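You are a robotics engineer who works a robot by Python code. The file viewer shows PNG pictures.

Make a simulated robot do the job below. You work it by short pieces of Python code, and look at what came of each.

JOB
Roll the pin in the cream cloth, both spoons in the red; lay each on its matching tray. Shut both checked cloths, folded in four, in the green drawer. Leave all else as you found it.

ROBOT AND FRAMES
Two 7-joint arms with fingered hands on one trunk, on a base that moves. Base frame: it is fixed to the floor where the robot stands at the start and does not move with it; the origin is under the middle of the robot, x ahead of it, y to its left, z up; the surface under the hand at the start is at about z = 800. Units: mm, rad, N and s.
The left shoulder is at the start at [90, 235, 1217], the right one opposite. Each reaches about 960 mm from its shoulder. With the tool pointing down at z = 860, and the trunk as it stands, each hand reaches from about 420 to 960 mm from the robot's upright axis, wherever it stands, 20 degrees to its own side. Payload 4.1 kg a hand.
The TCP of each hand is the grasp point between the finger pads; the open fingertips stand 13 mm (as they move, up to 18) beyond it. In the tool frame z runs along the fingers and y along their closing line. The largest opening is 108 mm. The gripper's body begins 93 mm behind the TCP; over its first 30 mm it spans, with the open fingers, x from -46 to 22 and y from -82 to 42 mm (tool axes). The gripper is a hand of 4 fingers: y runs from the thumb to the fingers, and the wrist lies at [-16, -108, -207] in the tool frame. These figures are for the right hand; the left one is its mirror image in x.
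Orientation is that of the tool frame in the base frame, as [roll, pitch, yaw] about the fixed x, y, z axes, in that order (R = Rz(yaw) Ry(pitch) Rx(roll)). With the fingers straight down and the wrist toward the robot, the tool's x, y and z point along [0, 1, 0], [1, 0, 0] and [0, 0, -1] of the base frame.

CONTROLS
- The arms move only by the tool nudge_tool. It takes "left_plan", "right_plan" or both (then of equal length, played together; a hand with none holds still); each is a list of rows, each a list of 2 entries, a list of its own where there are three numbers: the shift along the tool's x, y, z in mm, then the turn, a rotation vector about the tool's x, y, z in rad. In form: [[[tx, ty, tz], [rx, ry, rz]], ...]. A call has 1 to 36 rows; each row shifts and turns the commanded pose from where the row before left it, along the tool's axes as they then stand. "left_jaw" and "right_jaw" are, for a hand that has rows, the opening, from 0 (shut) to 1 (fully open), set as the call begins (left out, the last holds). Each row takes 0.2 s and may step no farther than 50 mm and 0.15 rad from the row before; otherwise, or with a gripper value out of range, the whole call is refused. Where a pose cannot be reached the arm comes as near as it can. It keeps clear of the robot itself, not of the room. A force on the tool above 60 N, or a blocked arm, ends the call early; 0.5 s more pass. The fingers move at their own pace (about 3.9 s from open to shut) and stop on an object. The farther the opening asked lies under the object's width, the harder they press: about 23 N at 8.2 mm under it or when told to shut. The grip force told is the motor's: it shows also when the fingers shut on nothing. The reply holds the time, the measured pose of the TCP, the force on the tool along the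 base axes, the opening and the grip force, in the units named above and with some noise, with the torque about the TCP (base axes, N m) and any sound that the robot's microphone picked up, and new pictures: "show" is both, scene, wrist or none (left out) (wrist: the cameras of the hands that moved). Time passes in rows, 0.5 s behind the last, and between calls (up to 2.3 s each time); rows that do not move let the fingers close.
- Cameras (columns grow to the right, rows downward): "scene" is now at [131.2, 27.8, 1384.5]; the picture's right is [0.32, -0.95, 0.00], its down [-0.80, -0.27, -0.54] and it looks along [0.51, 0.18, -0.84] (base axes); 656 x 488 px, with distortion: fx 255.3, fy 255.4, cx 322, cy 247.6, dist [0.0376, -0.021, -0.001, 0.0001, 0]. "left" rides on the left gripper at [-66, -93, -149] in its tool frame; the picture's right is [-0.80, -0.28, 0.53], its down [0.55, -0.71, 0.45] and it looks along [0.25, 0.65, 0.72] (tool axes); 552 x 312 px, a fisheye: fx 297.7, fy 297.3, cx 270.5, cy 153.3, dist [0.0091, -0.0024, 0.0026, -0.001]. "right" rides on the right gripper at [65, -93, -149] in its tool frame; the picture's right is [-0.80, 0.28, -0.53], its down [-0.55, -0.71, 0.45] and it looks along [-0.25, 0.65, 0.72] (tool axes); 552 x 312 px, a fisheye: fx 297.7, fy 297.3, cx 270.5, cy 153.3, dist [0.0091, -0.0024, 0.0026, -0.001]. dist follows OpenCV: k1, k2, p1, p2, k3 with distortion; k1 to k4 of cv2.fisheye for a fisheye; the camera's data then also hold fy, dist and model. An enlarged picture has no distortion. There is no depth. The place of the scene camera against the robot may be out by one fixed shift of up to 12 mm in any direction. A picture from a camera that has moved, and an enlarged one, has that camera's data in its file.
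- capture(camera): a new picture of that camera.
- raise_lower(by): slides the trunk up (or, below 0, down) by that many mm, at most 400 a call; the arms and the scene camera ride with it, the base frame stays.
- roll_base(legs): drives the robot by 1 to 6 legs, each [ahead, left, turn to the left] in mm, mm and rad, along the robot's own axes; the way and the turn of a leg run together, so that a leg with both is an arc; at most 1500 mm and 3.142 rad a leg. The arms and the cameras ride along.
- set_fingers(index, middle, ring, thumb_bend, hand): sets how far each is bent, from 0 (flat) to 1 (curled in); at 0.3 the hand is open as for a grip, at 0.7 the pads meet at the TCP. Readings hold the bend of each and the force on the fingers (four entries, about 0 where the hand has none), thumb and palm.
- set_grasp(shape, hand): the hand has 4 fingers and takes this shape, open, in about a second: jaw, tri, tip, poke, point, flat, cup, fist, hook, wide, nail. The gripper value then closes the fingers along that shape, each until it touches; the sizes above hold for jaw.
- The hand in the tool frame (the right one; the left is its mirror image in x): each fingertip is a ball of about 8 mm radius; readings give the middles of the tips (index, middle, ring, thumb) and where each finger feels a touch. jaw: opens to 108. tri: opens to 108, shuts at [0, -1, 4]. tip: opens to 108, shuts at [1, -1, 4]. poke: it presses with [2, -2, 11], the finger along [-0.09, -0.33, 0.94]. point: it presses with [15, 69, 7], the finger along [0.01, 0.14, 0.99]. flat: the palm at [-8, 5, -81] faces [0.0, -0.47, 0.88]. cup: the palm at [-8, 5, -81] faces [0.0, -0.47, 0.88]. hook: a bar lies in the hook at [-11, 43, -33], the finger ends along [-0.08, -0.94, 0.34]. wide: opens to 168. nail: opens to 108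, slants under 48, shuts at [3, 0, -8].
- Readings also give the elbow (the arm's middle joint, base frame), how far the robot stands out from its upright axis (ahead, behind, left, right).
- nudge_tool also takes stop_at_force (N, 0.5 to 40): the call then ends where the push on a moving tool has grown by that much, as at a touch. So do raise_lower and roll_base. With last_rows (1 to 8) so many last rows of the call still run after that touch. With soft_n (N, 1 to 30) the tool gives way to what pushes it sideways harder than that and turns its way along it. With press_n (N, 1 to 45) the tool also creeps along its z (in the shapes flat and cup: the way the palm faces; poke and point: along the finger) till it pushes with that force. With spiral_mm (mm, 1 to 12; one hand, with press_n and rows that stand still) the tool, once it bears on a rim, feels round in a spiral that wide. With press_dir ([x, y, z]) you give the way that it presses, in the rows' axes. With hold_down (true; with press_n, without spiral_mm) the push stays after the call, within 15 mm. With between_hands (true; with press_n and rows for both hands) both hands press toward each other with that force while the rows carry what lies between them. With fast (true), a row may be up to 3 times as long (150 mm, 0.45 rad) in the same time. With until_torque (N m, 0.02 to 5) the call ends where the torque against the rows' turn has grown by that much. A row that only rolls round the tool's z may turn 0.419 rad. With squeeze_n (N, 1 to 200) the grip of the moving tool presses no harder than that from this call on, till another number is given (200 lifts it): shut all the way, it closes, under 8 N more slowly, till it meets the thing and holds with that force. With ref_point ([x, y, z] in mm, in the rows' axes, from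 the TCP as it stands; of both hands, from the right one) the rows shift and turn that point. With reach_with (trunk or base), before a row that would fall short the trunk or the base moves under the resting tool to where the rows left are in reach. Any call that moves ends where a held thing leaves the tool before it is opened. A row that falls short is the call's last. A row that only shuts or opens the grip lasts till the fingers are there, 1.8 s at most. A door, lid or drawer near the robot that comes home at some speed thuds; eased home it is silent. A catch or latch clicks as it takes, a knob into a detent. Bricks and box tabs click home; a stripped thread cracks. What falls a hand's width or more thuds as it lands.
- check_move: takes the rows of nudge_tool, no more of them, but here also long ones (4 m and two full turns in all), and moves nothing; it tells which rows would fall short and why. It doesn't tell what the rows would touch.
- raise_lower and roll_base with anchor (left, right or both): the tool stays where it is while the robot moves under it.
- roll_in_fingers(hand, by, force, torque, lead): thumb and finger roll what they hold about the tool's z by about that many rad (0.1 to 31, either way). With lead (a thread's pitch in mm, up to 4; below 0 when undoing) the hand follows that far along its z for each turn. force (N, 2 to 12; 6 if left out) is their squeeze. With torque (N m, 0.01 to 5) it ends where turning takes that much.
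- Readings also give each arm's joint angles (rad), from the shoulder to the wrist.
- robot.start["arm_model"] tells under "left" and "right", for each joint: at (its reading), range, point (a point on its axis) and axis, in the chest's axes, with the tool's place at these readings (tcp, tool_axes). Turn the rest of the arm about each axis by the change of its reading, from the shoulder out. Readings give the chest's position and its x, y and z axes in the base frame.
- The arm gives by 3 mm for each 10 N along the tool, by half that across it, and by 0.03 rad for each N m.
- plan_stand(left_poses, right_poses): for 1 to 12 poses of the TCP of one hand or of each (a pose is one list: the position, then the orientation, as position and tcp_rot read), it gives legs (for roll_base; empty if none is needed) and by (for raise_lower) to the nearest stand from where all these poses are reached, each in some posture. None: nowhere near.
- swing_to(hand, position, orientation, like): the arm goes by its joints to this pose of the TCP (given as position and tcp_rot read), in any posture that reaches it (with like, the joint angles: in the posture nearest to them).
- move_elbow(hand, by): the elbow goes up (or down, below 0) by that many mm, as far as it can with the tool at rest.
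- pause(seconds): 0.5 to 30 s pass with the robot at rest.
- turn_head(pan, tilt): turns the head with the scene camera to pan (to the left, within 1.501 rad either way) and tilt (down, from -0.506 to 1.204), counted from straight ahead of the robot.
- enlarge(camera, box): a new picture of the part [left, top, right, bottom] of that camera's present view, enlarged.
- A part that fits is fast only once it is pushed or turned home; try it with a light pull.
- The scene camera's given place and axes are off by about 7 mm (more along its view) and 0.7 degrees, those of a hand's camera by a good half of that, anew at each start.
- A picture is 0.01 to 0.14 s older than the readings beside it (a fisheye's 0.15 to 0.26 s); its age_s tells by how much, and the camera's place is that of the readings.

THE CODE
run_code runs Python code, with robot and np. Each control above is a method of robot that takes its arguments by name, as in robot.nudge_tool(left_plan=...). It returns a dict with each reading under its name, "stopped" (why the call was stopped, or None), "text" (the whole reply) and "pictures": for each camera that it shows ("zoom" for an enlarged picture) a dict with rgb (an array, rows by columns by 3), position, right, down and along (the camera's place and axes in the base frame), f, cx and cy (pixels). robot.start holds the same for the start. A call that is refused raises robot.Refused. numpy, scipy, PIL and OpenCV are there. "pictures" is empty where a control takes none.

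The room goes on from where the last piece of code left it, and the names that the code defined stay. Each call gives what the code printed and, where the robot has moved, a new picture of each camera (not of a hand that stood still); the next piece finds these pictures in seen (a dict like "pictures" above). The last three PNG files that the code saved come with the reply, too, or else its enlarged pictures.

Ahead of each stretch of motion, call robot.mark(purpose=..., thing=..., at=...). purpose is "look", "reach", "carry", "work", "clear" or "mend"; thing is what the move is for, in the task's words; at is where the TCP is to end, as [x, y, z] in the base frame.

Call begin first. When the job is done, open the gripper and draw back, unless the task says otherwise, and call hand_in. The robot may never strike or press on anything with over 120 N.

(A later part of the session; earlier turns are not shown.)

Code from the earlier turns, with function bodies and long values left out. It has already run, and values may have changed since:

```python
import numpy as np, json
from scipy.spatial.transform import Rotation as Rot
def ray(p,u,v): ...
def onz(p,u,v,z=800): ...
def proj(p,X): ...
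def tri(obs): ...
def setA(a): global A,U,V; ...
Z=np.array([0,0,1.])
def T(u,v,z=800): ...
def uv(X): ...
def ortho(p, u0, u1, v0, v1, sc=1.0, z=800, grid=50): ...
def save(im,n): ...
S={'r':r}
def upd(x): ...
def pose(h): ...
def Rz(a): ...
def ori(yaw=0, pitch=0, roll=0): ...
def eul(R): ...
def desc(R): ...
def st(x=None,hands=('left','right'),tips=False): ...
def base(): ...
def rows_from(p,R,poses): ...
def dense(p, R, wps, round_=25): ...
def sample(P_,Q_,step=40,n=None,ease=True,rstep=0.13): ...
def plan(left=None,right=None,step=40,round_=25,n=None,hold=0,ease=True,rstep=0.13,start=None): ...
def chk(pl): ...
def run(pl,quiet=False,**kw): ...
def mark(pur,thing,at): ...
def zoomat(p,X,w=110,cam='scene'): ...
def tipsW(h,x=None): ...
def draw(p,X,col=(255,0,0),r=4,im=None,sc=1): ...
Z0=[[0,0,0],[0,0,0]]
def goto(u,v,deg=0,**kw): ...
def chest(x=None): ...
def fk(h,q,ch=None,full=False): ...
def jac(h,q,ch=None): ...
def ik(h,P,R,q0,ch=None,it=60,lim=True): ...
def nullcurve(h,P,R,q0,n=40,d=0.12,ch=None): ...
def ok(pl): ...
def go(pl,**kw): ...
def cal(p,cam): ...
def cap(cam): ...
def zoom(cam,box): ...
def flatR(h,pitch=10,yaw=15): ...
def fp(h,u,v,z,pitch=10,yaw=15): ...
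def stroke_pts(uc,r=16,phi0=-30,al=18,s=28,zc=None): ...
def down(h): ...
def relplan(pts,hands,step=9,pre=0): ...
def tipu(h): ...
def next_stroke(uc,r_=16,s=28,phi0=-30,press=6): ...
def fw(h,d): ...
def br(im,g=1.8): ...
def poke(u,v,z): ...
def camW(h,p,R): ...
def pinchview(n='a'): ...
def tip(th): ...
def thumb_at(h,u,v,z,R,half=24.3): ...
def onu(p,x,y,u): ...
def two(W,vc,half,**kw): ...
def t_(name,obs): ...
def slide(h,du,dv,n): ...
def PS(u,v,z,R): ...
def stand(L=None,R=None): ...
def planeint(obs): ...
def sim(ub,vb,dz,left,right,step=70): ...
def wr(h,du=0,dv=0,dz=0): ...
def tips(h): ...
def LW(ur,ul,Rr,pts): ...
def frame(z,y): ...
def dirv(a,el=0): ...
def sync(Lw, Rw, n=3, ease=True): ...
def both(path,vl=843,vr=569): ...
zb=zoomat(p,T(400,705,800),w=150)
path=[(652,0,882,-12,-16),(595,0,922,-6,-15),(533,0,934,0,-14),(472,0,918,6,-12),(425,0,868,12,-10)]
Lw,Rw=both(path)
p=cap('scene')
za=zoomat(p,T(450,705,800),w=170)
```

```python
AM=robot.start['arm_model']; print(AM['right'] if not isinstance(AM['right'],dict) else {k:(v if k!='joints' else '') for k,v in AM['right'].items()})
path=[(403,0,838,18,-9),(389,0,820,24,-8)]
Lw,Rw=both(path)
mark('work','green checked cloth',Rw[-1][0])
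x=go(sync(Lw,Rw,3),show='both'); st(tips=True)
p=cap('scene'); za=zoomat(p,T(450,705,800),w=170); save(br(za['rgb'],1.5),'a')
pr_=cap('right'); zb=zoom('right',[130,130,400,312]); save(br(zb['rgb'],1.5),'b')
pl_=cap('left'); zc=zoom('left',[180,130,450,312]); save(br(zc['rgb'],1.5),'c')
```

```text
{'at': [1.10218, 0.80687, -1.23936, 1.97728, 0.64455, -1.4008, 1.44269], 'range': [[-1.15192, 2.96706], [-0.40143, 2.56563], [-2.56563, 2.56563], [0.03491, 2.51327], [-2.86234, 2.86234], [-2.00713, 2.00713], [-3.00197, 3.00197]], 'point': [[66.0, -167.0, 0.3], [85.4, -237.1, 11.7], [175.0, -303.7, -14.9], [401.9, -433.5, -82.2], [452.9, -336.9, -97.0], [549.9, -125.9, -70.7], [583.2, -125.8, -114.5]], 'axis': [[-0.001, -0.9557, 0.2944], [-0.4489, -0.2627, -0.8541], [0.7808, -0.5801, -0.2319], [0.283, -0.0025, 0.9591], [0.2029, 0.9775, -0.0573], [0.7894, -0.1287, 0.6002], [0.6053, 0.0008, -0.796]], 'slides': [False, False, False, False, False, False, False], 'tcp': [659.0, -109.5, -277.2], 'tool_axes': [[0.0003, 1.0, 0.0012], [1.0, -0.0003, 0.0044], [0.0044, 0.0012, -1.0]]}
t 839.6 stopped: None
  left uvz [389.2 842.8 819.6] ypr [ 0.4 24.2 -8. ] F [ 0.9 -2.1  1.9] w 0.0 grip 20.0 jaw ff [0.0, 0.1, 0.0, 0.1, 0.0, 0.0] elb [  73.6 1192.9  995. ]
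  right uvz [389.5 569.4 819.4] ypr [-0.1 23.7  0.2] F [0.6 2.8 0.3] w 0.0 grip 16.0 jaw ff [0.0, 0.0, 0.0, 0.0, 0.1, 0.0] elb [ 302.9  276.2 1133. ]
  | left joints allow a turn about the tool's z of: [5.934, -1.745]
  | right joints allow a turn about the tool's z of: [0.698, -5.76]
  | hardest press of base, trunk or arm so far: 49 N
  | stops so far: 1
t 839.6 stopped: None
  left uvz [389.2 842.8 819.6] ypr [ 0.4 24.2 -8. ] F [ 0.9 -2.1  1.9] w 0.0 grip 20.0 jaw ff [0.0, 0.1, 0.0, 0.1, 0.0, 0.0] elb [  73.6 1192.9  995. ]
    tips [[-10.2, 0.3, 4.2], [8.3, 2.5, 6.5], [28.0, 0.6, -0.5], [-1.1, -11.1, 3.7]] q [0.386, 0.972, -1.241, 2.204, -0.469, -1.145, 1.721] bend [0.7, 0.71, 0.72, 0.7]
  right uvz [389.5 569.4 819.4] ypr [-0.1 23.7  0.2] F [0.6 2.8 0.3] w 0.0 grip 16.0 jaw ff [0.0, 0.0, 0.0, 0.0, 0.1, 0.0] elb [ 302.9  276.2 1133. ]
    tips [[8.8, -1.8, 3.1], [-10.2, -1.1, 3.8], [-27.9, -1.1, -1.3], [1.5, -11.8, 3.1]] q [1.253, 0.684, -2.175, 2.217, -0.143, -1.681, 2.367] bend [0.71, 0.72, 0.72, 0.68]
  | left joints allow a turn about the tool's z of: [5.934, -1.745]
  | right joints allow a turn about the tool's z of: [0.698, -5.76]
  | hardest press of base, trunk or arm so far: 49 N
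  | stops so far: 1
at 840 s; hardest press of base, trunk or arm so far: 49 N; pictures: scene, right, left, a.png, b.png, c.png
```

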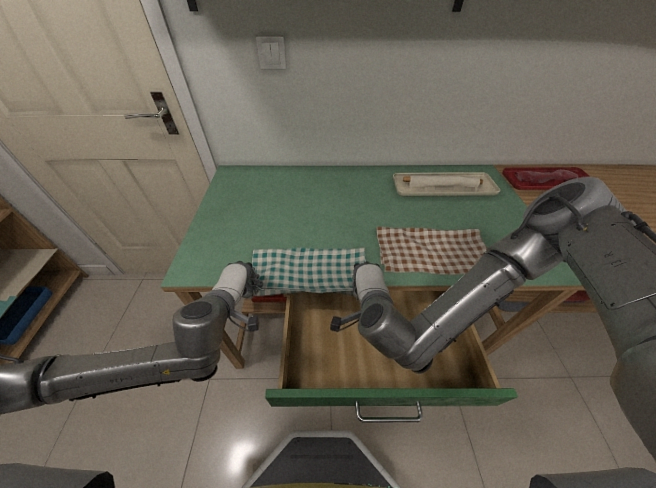

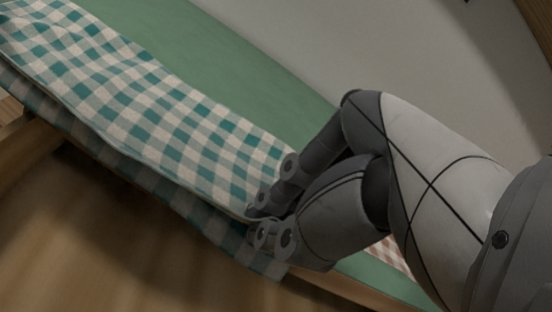

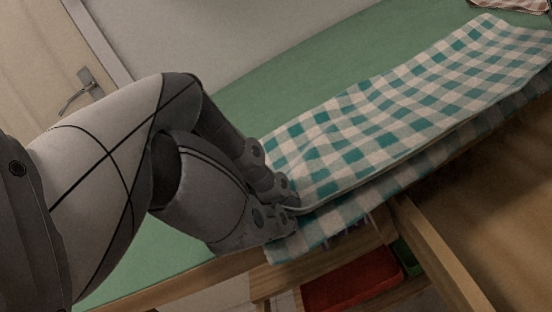

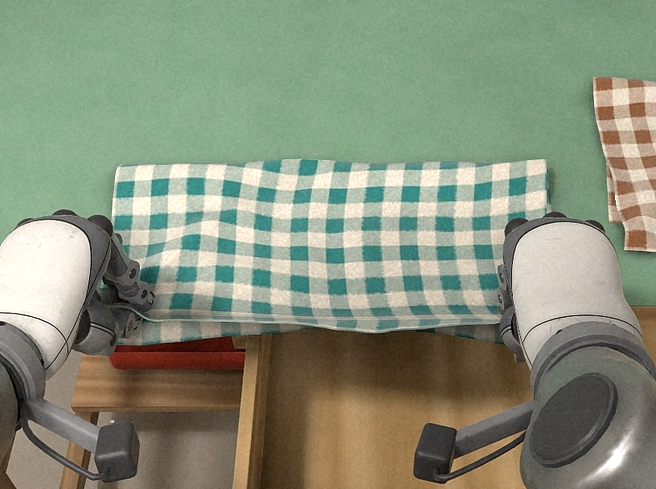

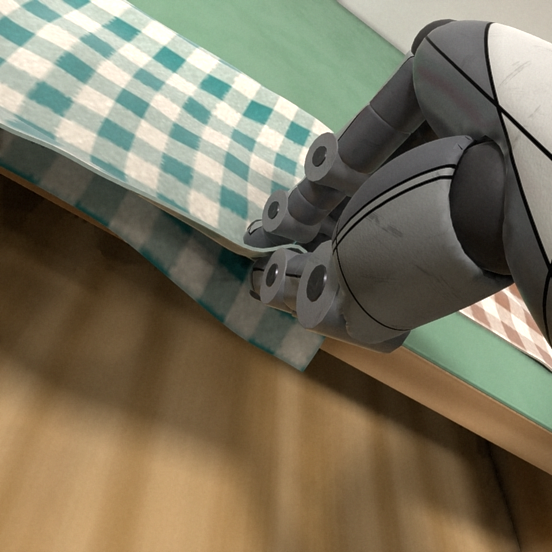

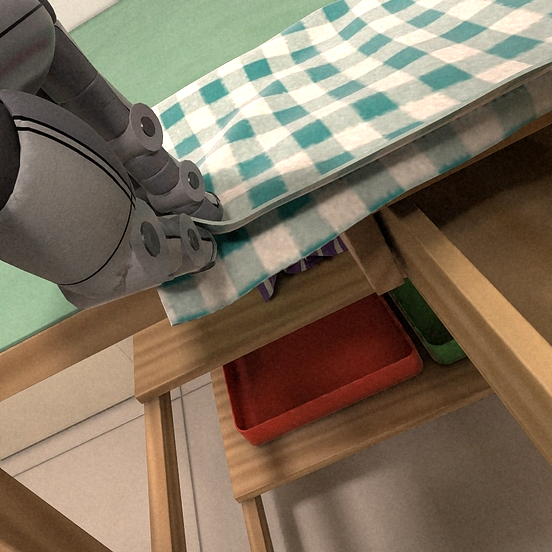

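```python
def fk(h,q=None):
    x=S['r']; m=AM[h]; q=np.array(x[h+'_joint angles'] if q is None else q)
    pts=np.array(m['point'],float); ax=np.array(m['axis'],float); tcp=np.array(m['tcp'],float); ta=np.array(m['tool_axes'],float)
    for i in range(7):
        Rm=Rot.from_rotvec(ax[i]/np.linalg.norm(ax[i])*(q[i]-m['at'][i])).as_matrix(); o=pts[i].copy()
        pts[i+1:]=(pts[i+1:]-o)@Rm.T+o; ax[i+1:]=ax[i+1:]@Rm.T; tcp=Rm@(tcp-o)+o
    C=np.array(x['chest position']); A_=np.array(x['chest axes'])
    return pts@A_+C, ax@A_, tcp@A_+C
pts,ax,tcp=fk('right'); print(uv(tcp),[uv(a) for a in pts[3:]],[np.round([a@U,a@V,a[2]],2) for a in ax[4:]])
# posture close to the one that touched
pts,ax,tcp=fk('right',[0.66,0.354,-1.602,1.74,-0.733,-1.628,1.813]); print(uv(tcp),[uv(a) for a in pts[3:]],[np.round([a@U,a@V,a[2]],2) for a in ax[4:]])
for nm,px in [('fold L',(117,166)),('fold R',(546,159)),('fold mid',(330,161))]: print(nm,uv(onz(za,*px,808)))
print('bottom R corner',[uv(onz(zb,303,371,z)) for z in (800,795,790,785)])
print('bottom hem v~575',[uv(onz(zb,225,322,z)) for z in (800,795,790,785)])
print('bottom L corner',[uv(onz(zc,171,326,z)) for z in (800,795,790,785)],[uv(onz(za,106,343,z)) for z in (800,790)])
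X,e=tri([(za,470,324),(zb,190,226)]); print(uv(X),e)
print('edge',[uv(onz(zb,*px,800)) for px in [(400,348),(545,412)]])
zd=zoom('right',[220,210,330,300]); save(br(zd['rgb'],1.8),'a')
ze=zoom('left',[440,30,552,130]); save(br(ze['rgb'],1.6),'b')
```

```text
[386.1 568.2 820.8] [array([ 302.6,  275.9, 1132.7]), array([ 280.4,  348.7, 1053.1]), array([203.4, 551.6, 966.3]), array([251.4, 551.7, 939.5])] [array([-0.4,  0.7, -0.6]), array([0.3, 0.7, 0.6]), array([ 0.9,  0. , -0.5])]
[406.1 693.4 802. ] [array([188.8, 345.6, 919.1]), array([197.4, 444.2, 870.6]), array([186.8, 677.4, 882.5]), array([240.8, 677.4, 872.2])] [array([-0.1,  1. , -0.2]), array([0.2, 0.2, 0.9]), array([ 1. , -0. , -0.2])]
fold L [522.3 874.8 808. ]
fold R [531.8 535.4 808. ]
fold mid [528.6 706.9 808. ]
bottom R corner [array([363.7, 545.7, 800. ]), array([368.6, 542. , 795. ]), array([373.4, 538.3, 790. ]), array([378.2, 534.5, 785. ])]
bottom hem v~575 [array([366. , 578.2, 800. ]), array([370.9, 575.8, 795. ]), array([375.8, 573.4, 790. ]), array([380.8, 571. , 785. ])]
bottom L corner [array([363.7, 858.2, 800. ]), array([368.7, 860.6, 795. ]), array([373.7, 863. , 790. ]), array([378.7, 865.4, 785. ])] [array([367.8, 856. , 800. ]), array([373.6, 859.2, 790. ])]
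[371.6 606.  821.5] [0.8, 0.8]
edge [array([401.1, 493.9, 800. ]), array([416.7, 392.1, 800. ])]
at 840 s; hardest press of base, trunk or arm so far: 49 N; pictures: a.png, b.png
```

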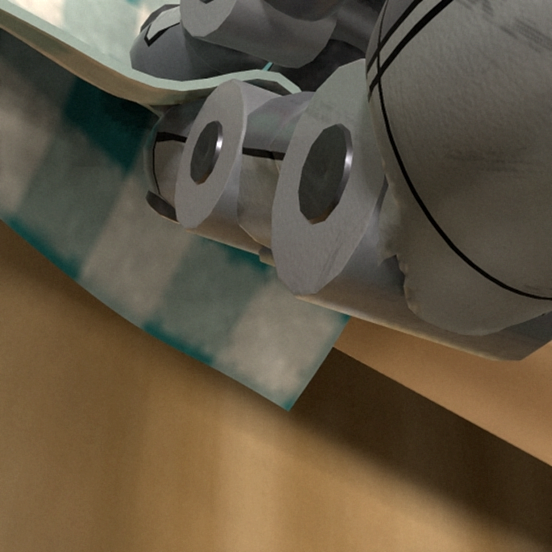

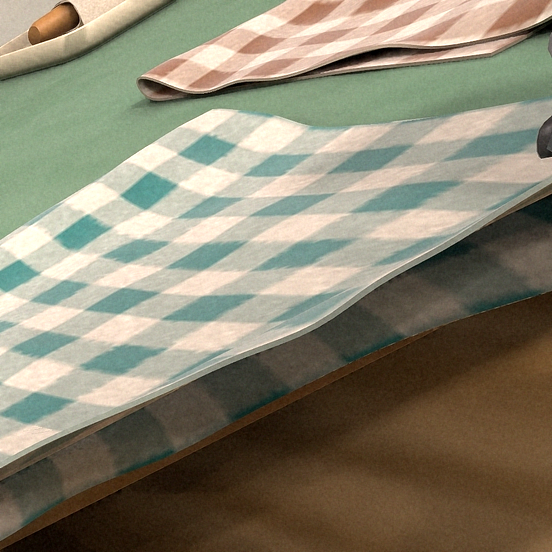

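```python
R38=ori(0,38); YL3=ori(-90,3)
mark('clear','green checked cloth',T(386,569,822))
x=run({'left_plan':[Z0]*7+[wr('left',-4,0,2)]*2,'right_plan':[Z0]*7+[wr('right',-2,0,1)]*2},left_jaw=0.42,right_jaw=0.65,squeeze_n=14)
pr_=cap('right'); zb=zoom('right',[130,130,400,312]); save(br(zb['rgb'],1.5),'b')
p=cap('scene'); za=zoomat(p,T(450,705,800),w=170); save(br(za['rgb'],1.5),'a')
print(tips('right'),tips('left'))
```

```text
t 843.6 stopped: None
  left uvz [381.9 843.8 823.6] ypr [ 0.4 24.1 -8. ] F [ 0.2 -0.1  2.4] w 45.2 grip 0.1 jaw ff [0.0, 0.1, 0.0, 0.0, 0.0, 0.0] elb [  70.1 1195.7  996. ]
  right uvz [386.1 569.1 821.6] ypr [-0.  23.7  0.1] F [ 1.   0.1 -0.3] w 69.5 grip 0.1 jaw ff [0.1, 0.0, 0.1, 0.0, 0.0, 0.0] elb [ 302.   275.8 1133. ]
  | left joints allow a turn about the tool's z of: [5.934, -1.571]
  | right joints allow a turn about the tool's z of: [0.524, -5.76]
  | hardest press of base, trunk or arm so far: 49 N
  | stops so far: 1
[array([426.2, 578. , 834.4]), array([427.1, 559.5, 835.3]), array([424.9, 541. , 837.6]), array([347.4, 564.8, 801.1])] [array([410.1, 834.9, 832.6]), array([411.1, 853.7, 830.2]), array([411.3, 872.6, 833.1]), array([354.6, 846.3, 808. ])]
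at 844 s; hardest press of base, trunk or arm so far: 49 N; pictures: scene, right, left, b.png, a.png
```

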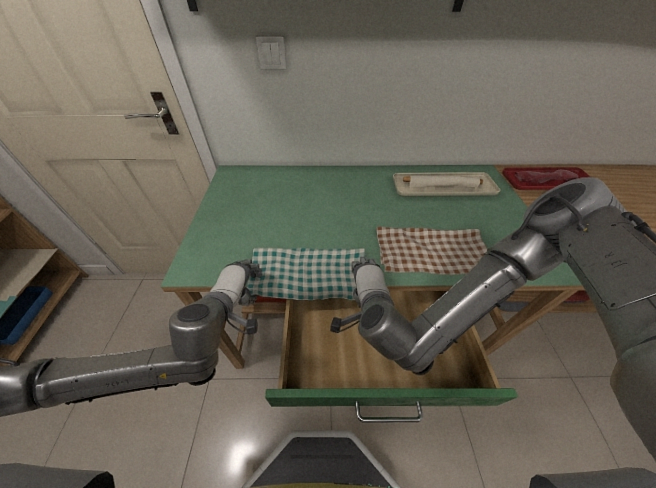

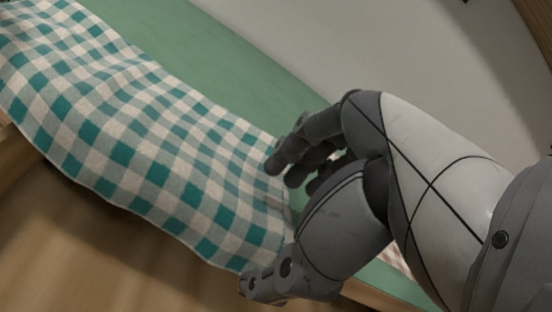

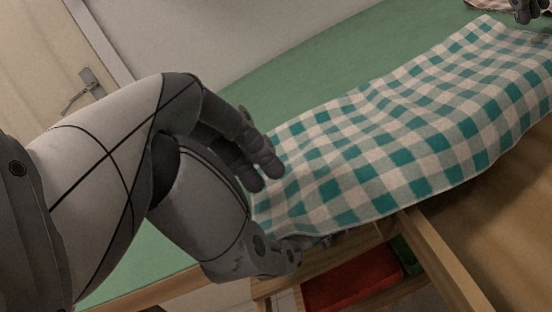

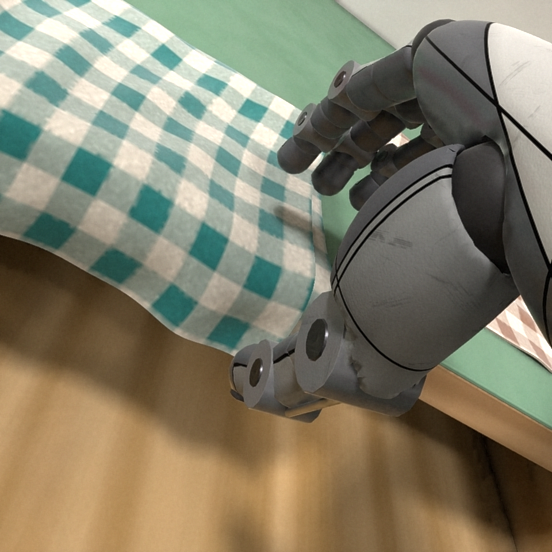

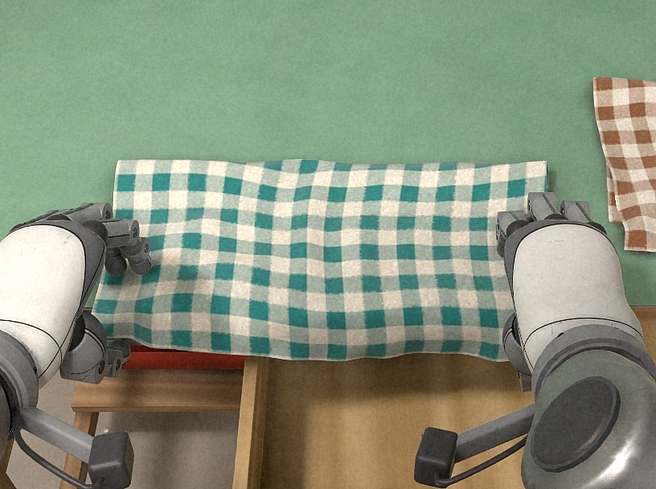

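```python
for a,b in [((487,352),(228,335)),((458,346),(175,308)),((490,322),(262,277))]:
    X,e=tri([(za,*a),(zb,*b)]); print(uv(X),e)
print([uv(onz(zb,215,350,z)) for z in (795,790,785,780,775)])
print([uv(onz(za,487,360,z)) for z in (795,790,785,780,775)])
print('right edge',[uv(onz(zb,*px,804)) for px in [(312,200),(315,270),(325,235),(328,270)]])
zc=zoom('left',[200,150,340,290]); save(br(zc['rgb'],1.6),'c')
zd=zoom('right',[230,180,330,290]); save(br(zd['rgb'],1.6),'b')
```

```text
[341.3 591.6 826.8] [6.4, 6.4]
[351.2 606.9 816.4] [8.7, 8.7]
[361.6 587.7 831.8] [6.9, 6.9]
[array([357.4, 576.2, 795. ]), array([361.8, 573.8, 790. ]), array([366.3, 571.5, 785. ]), array([370.7, 569.2, 780. ]), array([375.1, 566.8, 775. ])]
[array([359. , 592.3, 795. ]), array([361.8, 591.7, 790. ]), array([364.6, 591.2, 785. ]), array([367.5, 590.6, 780. ]), array([370.3, 590. , 775. ])]
right edge [array([462. , 543.6, 804. ]), array([411.2, 541.7, 804. ]), array([439.8, 535.5, 804. ]), array([416.3, 534.4, 804. ])]
at 844 s; hardest press of base, trunk or arm so far: 49 N; pictures: c.png, b.png
```

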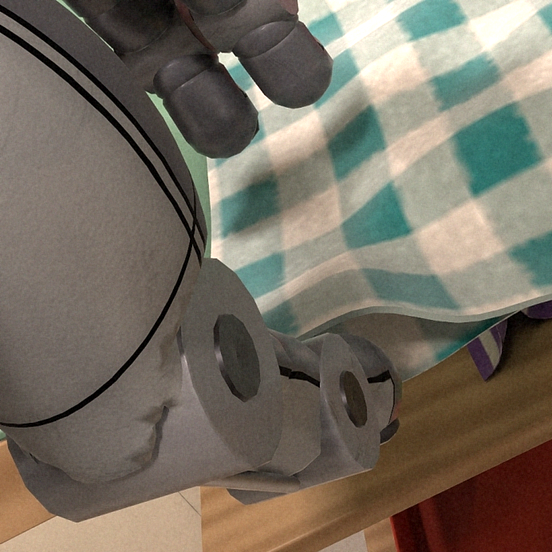

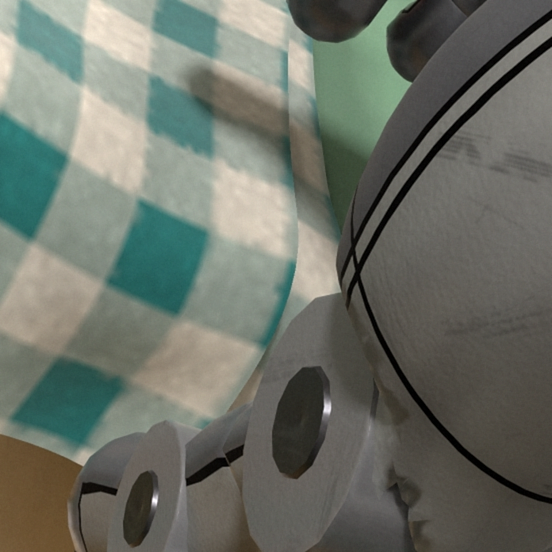

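```python
Lw=[(T(362,846,826),ori(0,24,-8)),(T(358,842,870),ori(-10,20,-5)),(T(460,700,905),ori(-60,8)),(T(523,556,858),YL3)]
Rw=[(T(383,565,813),ori(0,31)),(T(385,563,796),R38),(T(402,563,795),R38),(T(420,563,795),R38)]
pl=sync(Lw,Rw,5)
print(max(np.linalg.norm(r[0]) for r in pl['left_plan']),max(np.linalg.norm(r[1]) for r in pl['left_plan']))
if max(np.linalg.norm(r[0]) for r in pl['left_plan'])>49 or max(np.linalg.norm(r[1]) for r in pl['left_plan'])>0.148:
    pl=sync(Lw,Rw,7); print(max(np.linalg.norm(r[0]) for r in pl['left_plan']),max(np.linalg.norm(r[1]) for r in pl['left_plan']))
mark('reach','green checked cloth',Rw[-1][0])
x=go(pl,left_jaw=0.42,show='both'); print(tips('right'),tips('left'))
pr_=cap('right'); zb=zoom('right',[150,150,350,312]); save(br(zb['rgb'],1.6),'b')
pl_=cap('left'); save(br(ortho(pl_,380,600,480,700,sc=3.0,z=806),1.4),'c')
```

```text
56.859670129202065 0.225429745000128
40.86729051985069 0.16121954563877344
Traceback (most recent call last):
  File "code255", line 8, in <module>
    x=go(pl,left_jaw=0.42,show='both'); print(tips('right'),tips('left'))
  File "code30", line 8, in go
    return run(pl,**kw)
  File "code7", line 86, in run
    x=upd(robot.nudge_tool(**{k:v[i:i+36] for k,v in pl.items()},**kw))
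          ~~~~~~~~~~~~~~~~^^^^^^^^^^^^^^^^^^^^^^^^^^^^^^^^^^^^^^^^^^^^
Refused: row 15 steps farther than a row can; nothing moved
at 844 s; hardest press of base, trunk or arm so far: 49 N; pictures: scene
```

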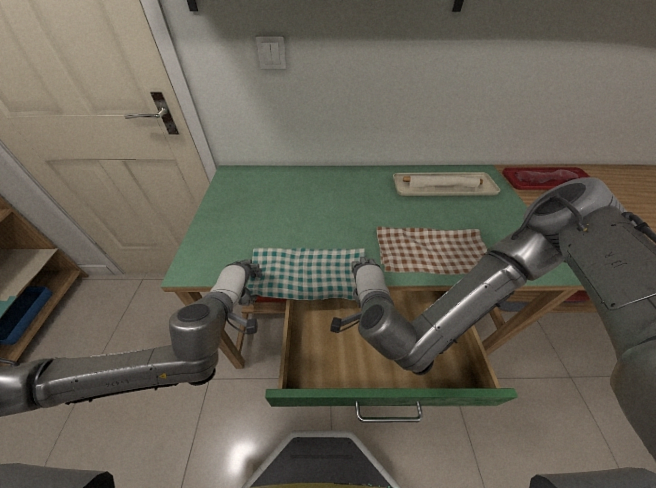

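```python
pl=plan(left=Lw,right=Rw,step=36,round_=10,rstep=0.13,hold=1); print(len(pl['left_plan']))
x=go(pl,left_jaw=0.42,show='both'); print(tips('right'),tips('left'))
pr_=cap('right'); zb=zoom('right',[150,150,350,312]); save(br(zb['rgb'],1.6),'b')
pl_=cap('left'); save(br(ortho(pl_,380,600,480,700,sc=3.0,z=806),1.4),'c')
```

```text
16
t 848.0 stopped: None
  left uvz [522.8 556.4 855.9] ypr [-90.    2.7  -0.1] F [-1.8 -0.6  3.4] w 45.2 grip 0.1 jaw ff [0.0, 0.1, 0.0, 0.1, 0.0, 0.0] elb [ 332.7  824.7 1294. ]
  right uvz [419.8 563.3 794.7] ypr [ 0.2 38.4 -0.2] F [ 0.5  0.  -0.2] w 69.5 grip 0.1 jaw ff [0.1, 0.0, 0.0, 0.1, 0.0, 0.0] elb [ 258.   256.5 1047. ]
  | left joints allow a turn about the tool's z of: [0.698, -3.142]
  | right joints allow a turn about the tool's z of: [1.92, -3.665]
  | hardest press of base, trunk or arm so far: 49 N
  | stops so far: 1
[array([455.4, 572.3, 817.3]), array([456.1, 553.8, 818.5]), array([453.4, 535.4, 820.2]), array([387.7, 558.8, 765.1])] [array([514.2, 526.9, 852.8]), array([533.2, 526.9, 852.8]), array([551.5, 525.6, 857.9]), array([525.9, 587.6, 851.7])]
at 848 s; hardest press of base, trunk or arm so far: 49 N; pictures: scene, right, left, b.png, c.png
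```

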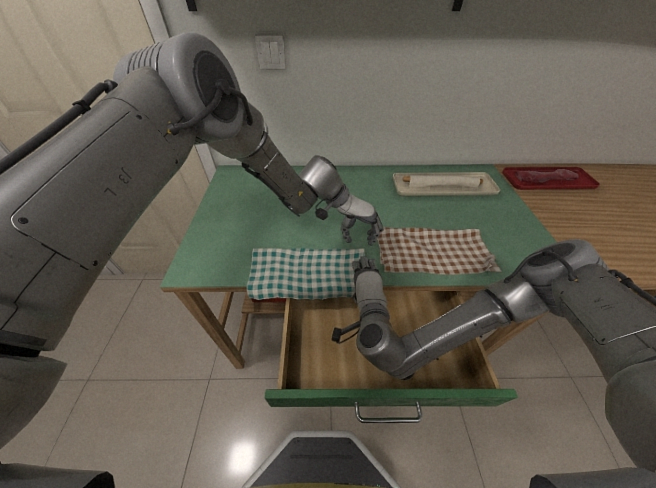

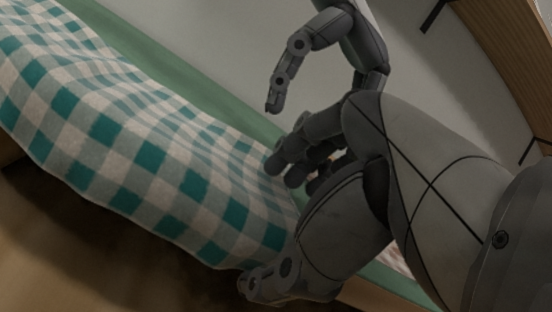

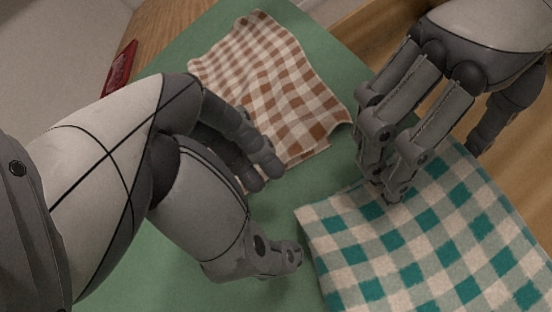

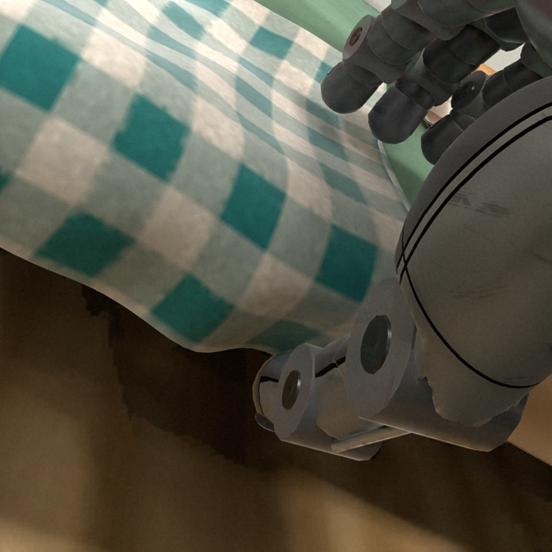

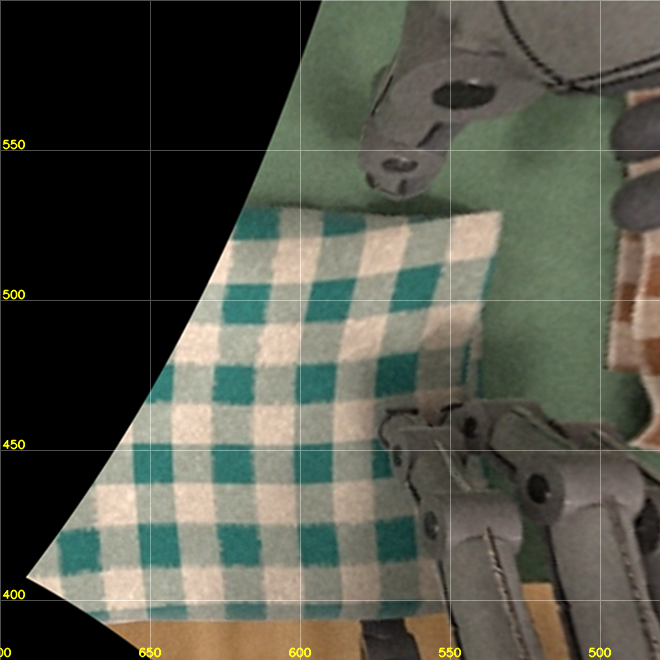

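```python
print(uv(zb['position']),uv(pl_['position']))
for px in [(100,289),(200,351),(240,349),(272,355)]:
    print('R',px,[uv(onu(zb,*px,u)) for u in (392,385,378,371)])
zc=zoom('left',[430,90,540,200]); save(br(zc['rgb'],1.6),'c')
zd=zoom('right',[205,235,305,305]); save(br(zd['rgb'],2.0),'b')
p=cap('scene'); za=zoomat(p,T(400,620,800),w=70); save(br(za['rgb'],1.5),'a')
```

```text
[256.1 630.5 855.9] [ 459.2  656.9 1000.2]
R (100, 289) [array([392. , 606.8, 765.3]), array([385. , 608. , 769.9]), array([378. , 609.2, 774.6]), array([371. , 610.5, 779.3])]
R (200, 351) [array([392. , 580.6, 763.6]), array([385. , 583.2, 768.3]), array([378. , 585.8, 773.1]), array([371. , 588.3, 777.9])]
R (240, 349) [array([392. , 573.5, 768.6]), array([385. , 576.4, 773.1]), array([378. , 579.4, 777.6]), array([371. , 582.3, 782.1])]
R (272, 355) [array([392. , 566.6, 771.1]), array([385. , 569.9, 775.5]), array([378. , 573.2, 779.9]), array([371. , 576.5, 784.2])]
at 848 s; hardest press of base, trunk or arm so far: 49 N; pictures: c.png, b.png, a.png
```

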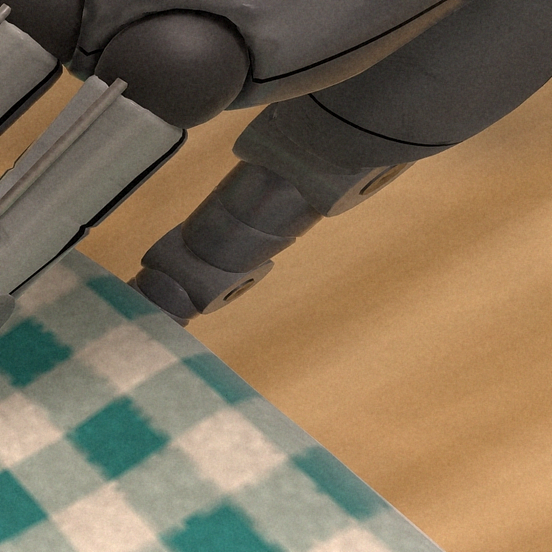

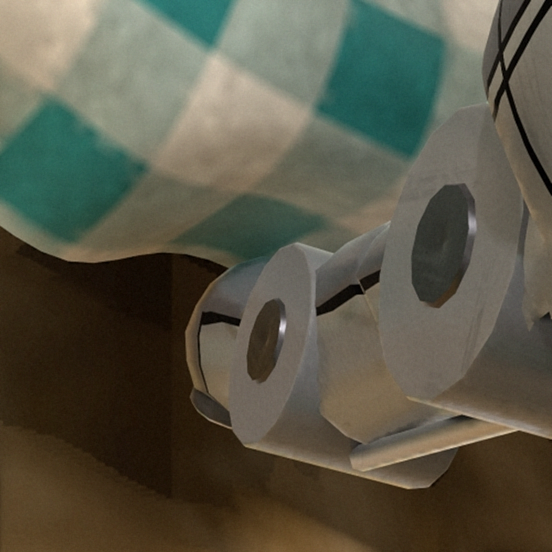

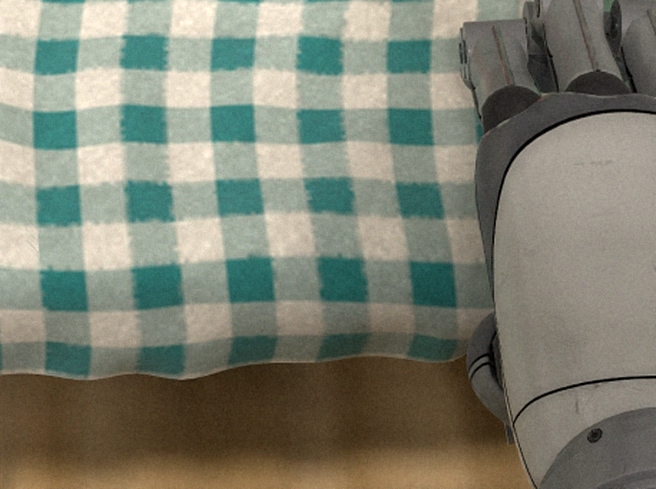

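```python
for nm,o in [('dist joint',[(zc,238,290),(zd,265,340)]),('mid joint',[(zc,385,180),(zd,445,245)])]:
    X,e=tri(o); P,R=pose('right'); print(nm,uv(X),e,(R.T@(X-P)).round(1))
print('hem scene',[uv(onz(za,430,362,z)) for z in (780,775,770)],[uv(onz(za,340,360,z)) for z in (780,775,770)])
print('L silhouette',[uv(onz(zc,190,335,z)) for z in (795,785,775)],[uv(onz(zc,300,432,z)) for z in (795,785,775)])
pts,ax,tcp=fk('right'); print(uv(pts[5]),np.round([ax[5]@U,ax[5]@V,ax[5][2]],2))
```

```text
dist joint [370.3 569.1 780.3] [0.2, 0.2] [  5.9 -47.7 -19.5]
mid joint [348.2 574.8 808.5] [0.1, 0.1] [ 11.5 -47.5 -55.3]
hem scene [array([375.4, 590. , 780. ]), array([378.2, 589.5, 775. ]), array([381.1, 588.9, 770. ])] [array([375.9, 616.4, 780. ]), array([378.8, 616.1, 775. ]), array([381.7, 615.7, 770. ])]
L silhouette [array([389.8, 578.6, 795. ]), array([386.5, 574.7, 785. ]), array([383.1, 570.9, 775. ])] [array([390.1, 605.7, 795. ]), array([386.7, 603.2, 785. ]), array([383.4, 600.7, 775. ])]
[203.7 546.  890.8] [0.2 0.6 0.8]
at 848 s; hardest press of base, trunk or arm so far: 49 N; pictures: none, as the robot has not moved
```

```python
mark('work','green checked cloth',T(413,563,790))
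rr=[wr('right',-8,0,0.5),wr('right',-12,0,0),wr('right',0,0,-4),wr('right',0,0,-2.5),Z0,wr('right',4),wr('right',5),wr('right',4),Z0]
x=go({'right_plan':rr},show='wrist'); print(tips('right'))
zd=zoom('right',[170,190,330,310]); save(br(zd['rgb'],2.0),'b')
pl_=cap('left'); save(br(ortho(pl_,370,560,480,700,sc=3.0,z=806),1.4),'c')
p=cap('scene'); za=zoomat(p,T(400,620,800),w=70); save(br(za['rgb'],1.5),'a')
```

```text
t 850.0 stopped: None
  right uvz [412.3 563.4 788.8] ypr [ 0.2 38.4 -0.2] F [0.6 0.5 0.6] w 69.5 grip 0.0 jaw ff [0.1, 0.1, 0.0, 0.0, 0.1, 0.1] elb [ 255.8  258.8 1042. ]
  | right joints allow a turn about the tool's z of: [1.92, -4.363]
  | hardest press of base, trunk or arm so far: 49 N
  | stops so far: 1
[array([447.9, 572.3, 811.4]), array([448.5, 553.8, 812.6]), array([445.8, 535.4, 814.3]), array([380.2, 558.8, 759.2])]
at 850 s; hardest press of base, trunk or arm so far: 49 N; pictures: scene, right, b.png, c.png, a.png
```

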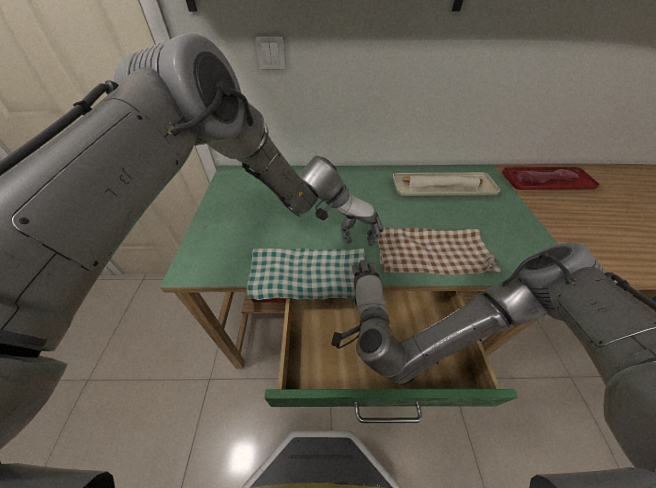

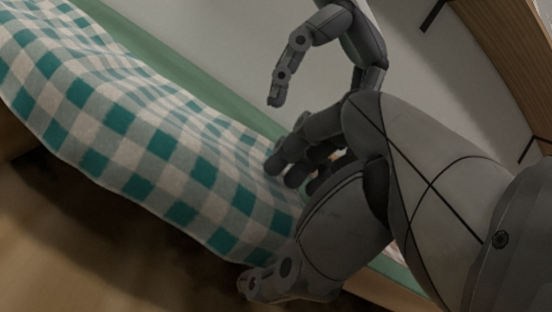

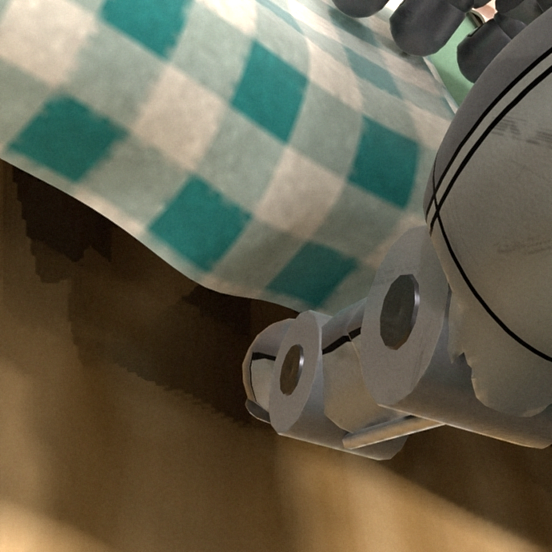

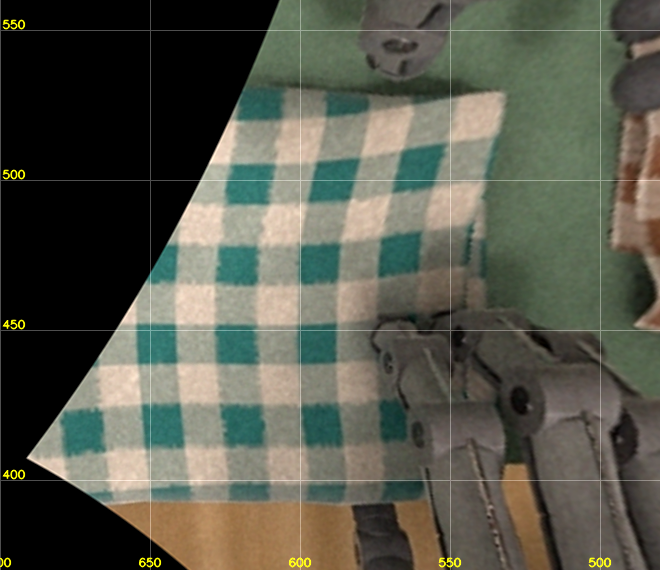

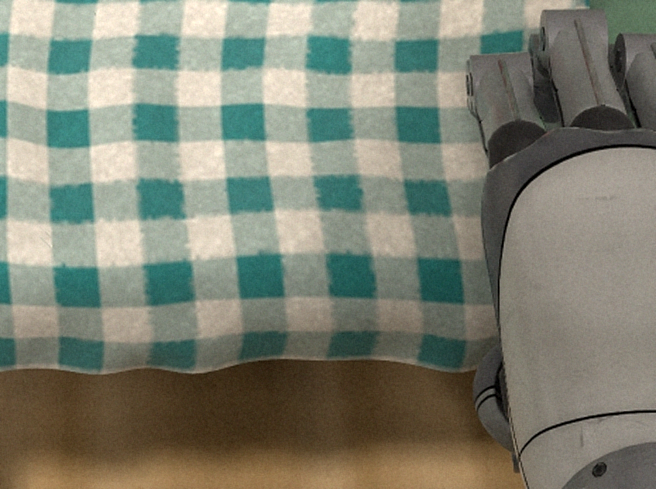

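```python
Pt,Rt=thumb_at('left',506,577,811,YL3)
mark('reach','green checked cloth',Pt+U*19)
pl=plan(left=[(Pt+Z*15,Rt),(Pt,Rt)],right=[(T(409,563,795),R38)],step=12,round_=6)
x=go(pl,left_jaw=0.3)
x=run({'left_plan':[Z0,Z0,wr('left',3),wr('left',5),wr('left',6),wr('left',5),Z0]},press_n=4.5); print(tips('left'))
zd=zoom('right',[170,190,330,310]); save(br(zd['rgb'],2.0),'b')
pl_=cap('left'); save(br(ortho(pl_,370,580,480,700,sc=3.0,z=806),1.4),'c')
p=cap('scene'); za=zoomat(p,T(450,660,800),w=130); save(br(za['rgb'],1.5),'a')
```

```text
t 851.4 stopped: None
  left uvz [503.9 553.  815.9] ypr [-90.1   3.   -0.1] F [-1.9 -1.3  1.9] w 33.9 grip 0.0 jaw ff [0.1, 0.1, 0.0, 0.1, 0.0, 0.1] elb [ 340.1  849.1 1255. ]
  right uvz [409.5 562.9 795.3] ypr [ 0.2 37.9 -0.1] F [0.8 1.5 0.5] w 69.5 grip 0.1 jaw ff [0.1, 0.0, 0.0, 0.0, 0.0, 0.0] elb [ 256.6  254.7 1045. ]
  | left joints allow a turn about the tool's z of: [0.698, -3.142]
  | right joints allow a turn about the tool's z of: [1.92, -4.363]
  | hardest press of base, trunk or arm so far: 49 N
  | stops so far: 1
t 853.2 stopped: None
  left uvz [522.8 552.4 814.9] ypr [-90.    2.9  -0.2] F [-4.4 -0.1  5.6] w 32.1 grip 0.0 jaw ff [0.0, 0.1, 0.0, 0.0, 0.1, 0.1] elb [ 339.8  835.8 1247. ]
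  | left joints allow a turn about the tool's z of: [0.524, -2.967]
  | hardest press of base, trunk or arm so far: 49 N
  | stops so far: 1
[array([514.5, 527.6, 812.1]), array([531.8, 528.5, 812. ]), array([550.6, 528.9, 815.4]), array([524.5, 577.5, 810.1])]
at 853 s; hardest press of base, trunk or arm so far: 49 N; pictures: scene, right, left, b.png, c.png, a.png
```

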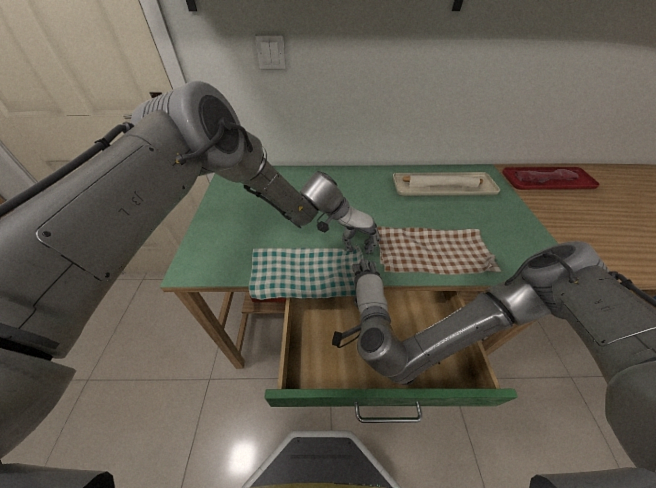

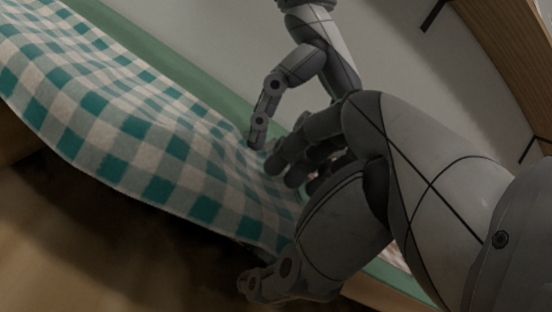

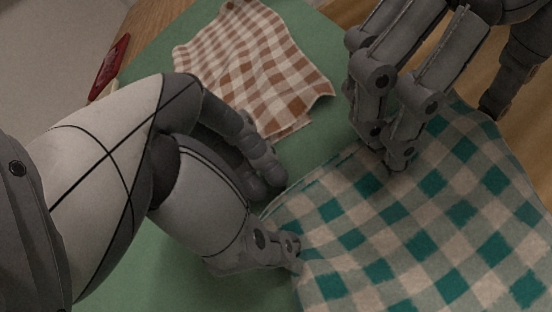

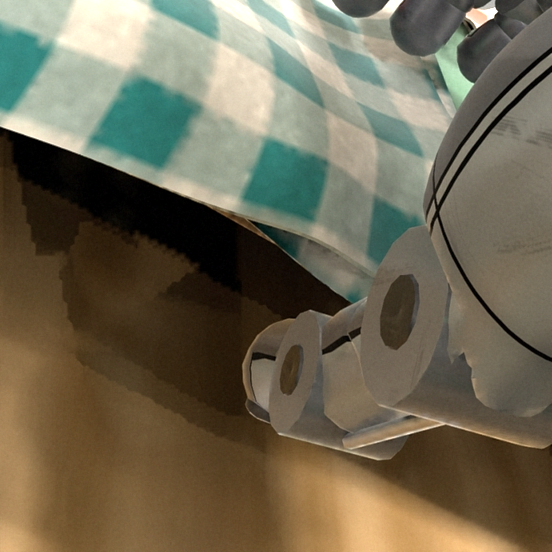

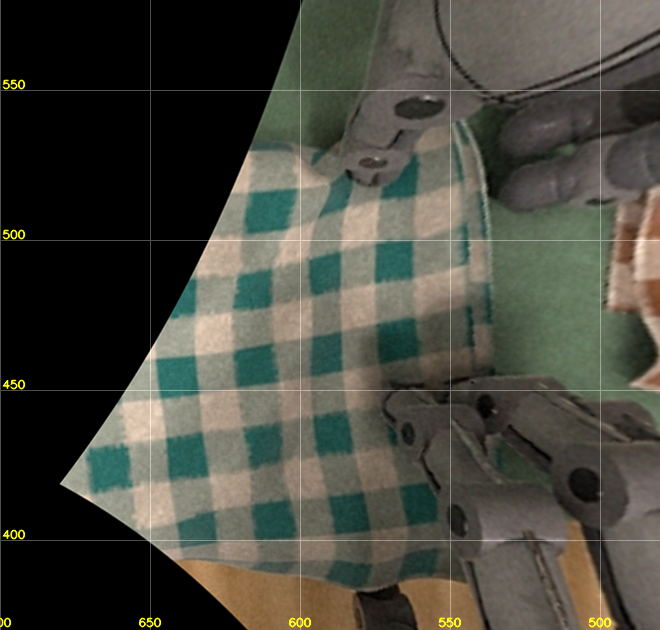

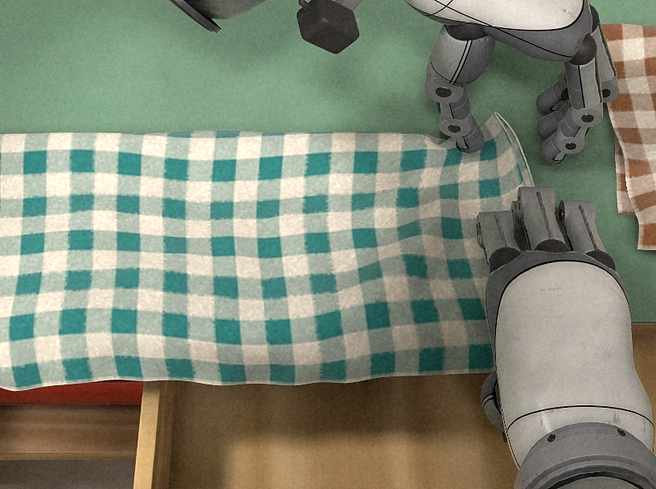

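```python
for px in [(260,232),(310,272),(350,302),(300,232)]:
    print('R',px,[uv(onu(zd,*px,u)) for u in (392,385,378)])
print(tips('right'))
mark('reach','green checked cloth',T(394,563,813))
x=go({'right_plan':[wr('right',4,0,-0.5),wr('right',6,0,-0.5),wr('right',3.5,0,0),Z0]},show='wrist'); print(tips('right'))
zd=zoom('right',[170,190,330,310]); save(br(zd['rgb'],2.0),'b')
```

```text
R (260, 232) [array([392. , 574. , 780.8]), array([385. , 576.7, 784.5]), array([378. , 579.4, 788.2])]
R (310, 272) [array([392. , 561.3, 778.9]), array([385. , 564.6, 782.7]), array([378. , 567.9, 786.5])]
R (350, 302) [array([392. , 550.9, 777.7]), array([385. , 554.7, 781.5]), array([378. , 558.5, 785.4])]
R (300, 232) [array([392. , 567.9, 784.8]), array([385. , 570.8, 788.3]), array([378. , 573.8, 791.8])]
[array([445. , 572. , 817.1]), array([445.7, 553.5, 818.2]), array([443. , 535.1, 819.9]), array([376.9, 558.5, 765.5])]
t 854.7 stopped: None
  right uvz [422.7 562.9 794. ] ypr [ 0.2 37.9 -0.1] F [-1.5  1.1  0.9] w 69.5 grip 0.0 jaw ff [0.0, 0.0, 0.0, 0.0, 0.1, 0.0] elb [ 260.2  256.4 1051. ]
  | right joints allow a turn about the tool's z of: [1.92, -4.712]
  | hardest press of base, trunk or arm so far: 49 N
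  | stops so far: 1
[array([458.4, 571.8, 816.3]), array([459.1, 553.3, 817.4]), array([456.5, 534.9, 819.1]), array([390.3, 558.4, 764.7])]
at 855 s; hardest press of base, trunk or arm so far: 49 N; pictures: scene, right, left, b.png
```

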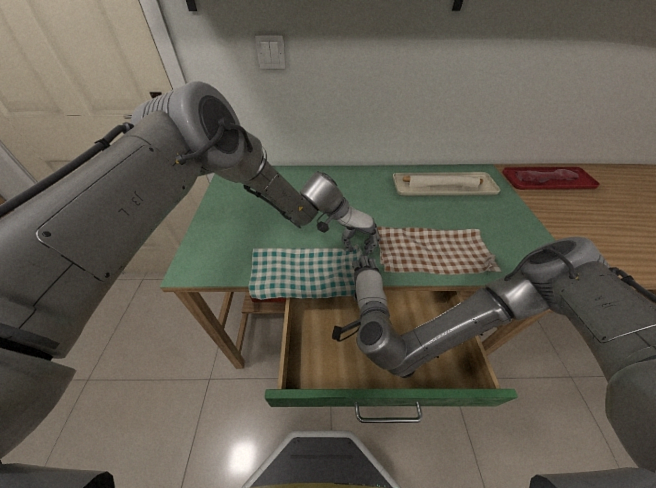

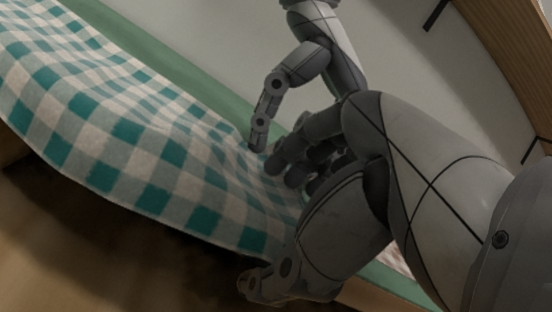

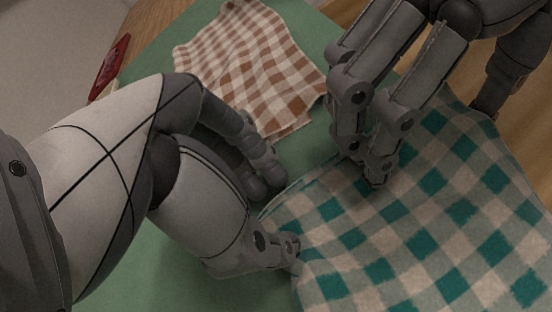

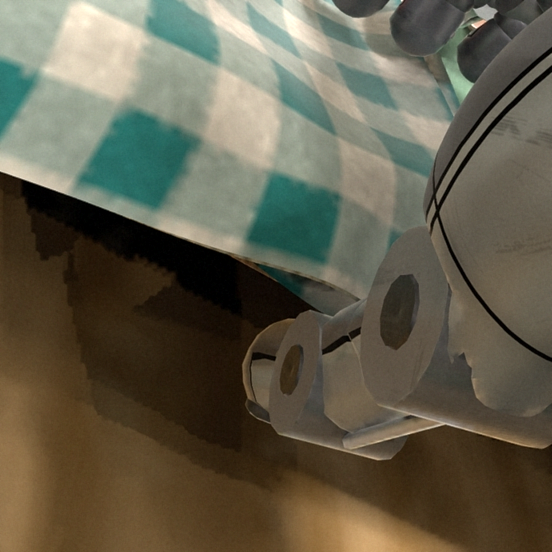

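```python
rr=[wr('right',-2.2,0,1.55)]*12+[Z0]*3
x=run({'right_plan':rr},right_jaw=0,squeeze_n=16,show='wrist'); st(tips=True); print(tips('right'))
zd=zoom('right',[170,160,330,300]); save(br(zd['rgb'],1.8),'b')
zc=zoom('left',[380,70,552,230]); save(br(zc['rgb'],1.6),'c')
```

```text
t 858.4 stopped: None
  right uvz [396.3 563.7 813.3] ypr [ 0.2 38.  -0.1] F [3.  2.1 3.7] w 0.0 grip 15.6 jaw ff [0.0, 0.0, 0.0, 0.1, 0.0, 0.0] elb [ 257.4  252.9 1050. ]
  | right joints allow a turn about the tool's z of: [1.745, -4.189]
  | hardest press of base, trunk or arm so far: 49 N
  | stops so far: 1
t 858.4 stopped: None
  left uvz [523.  552.9 815.1] ypr [-90.    2.9  -0.1] F [-2.  -0.7  3.6] w 32.0 grip 0.1 jaw ff [0.1, 0.0, 0.1, 0.0, 0.0, 0.0] elb [ 339.3  836.6 1247. ]
    tips [[-8.3, 24.6, 4.1], [9.0, 23.7, 4.1], [27.8, 23.5, 0.6], [2.2, -24.3, 3.0]] q [1.717, 0.211, -2.482, 1.216, 0.792, 0.494, 1.004] bend [0.58, 0.58, 0.58, 0.58]
  right uvz [396.3 563.7 813.3] ypr [ 0.2 38.  -0.1] F [3.  2.1 3.7] w 0.0 grip 15.6 jaw ff [0.0, 0.0, 0.0, 0.1, 0.0, 0.0] elb [ 257.4  252.9 1050. ]
    tips [[8.2, 2.9, 5.2], [-9.6, 4.0, 6.4], [-27.3, 0.5, 1.3], [0.9, -10.1, 4.2]] q [0.99, 0.682, -2.037, 2.063, -0.513, -1.773, 2.199] bend [0.69, 0.7, 0.71, 0.7]
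  | right joints allow a turn about the tool's z of: [1.745, -4.189]
  | hardest press of base, trunk or arm so far: 49 N
  | stops so far: 1
[array([401.8, 571.9, 811. ]), array([403.4, 554.1, 810.7]), array([397.6, 536.4, 812.6]), array([390.9, 564.5, 803.8])]
at 858 s; hardest press of base, trunk or arm so far: 49 N; pictures: scene, right, left, b.png, c.png
```

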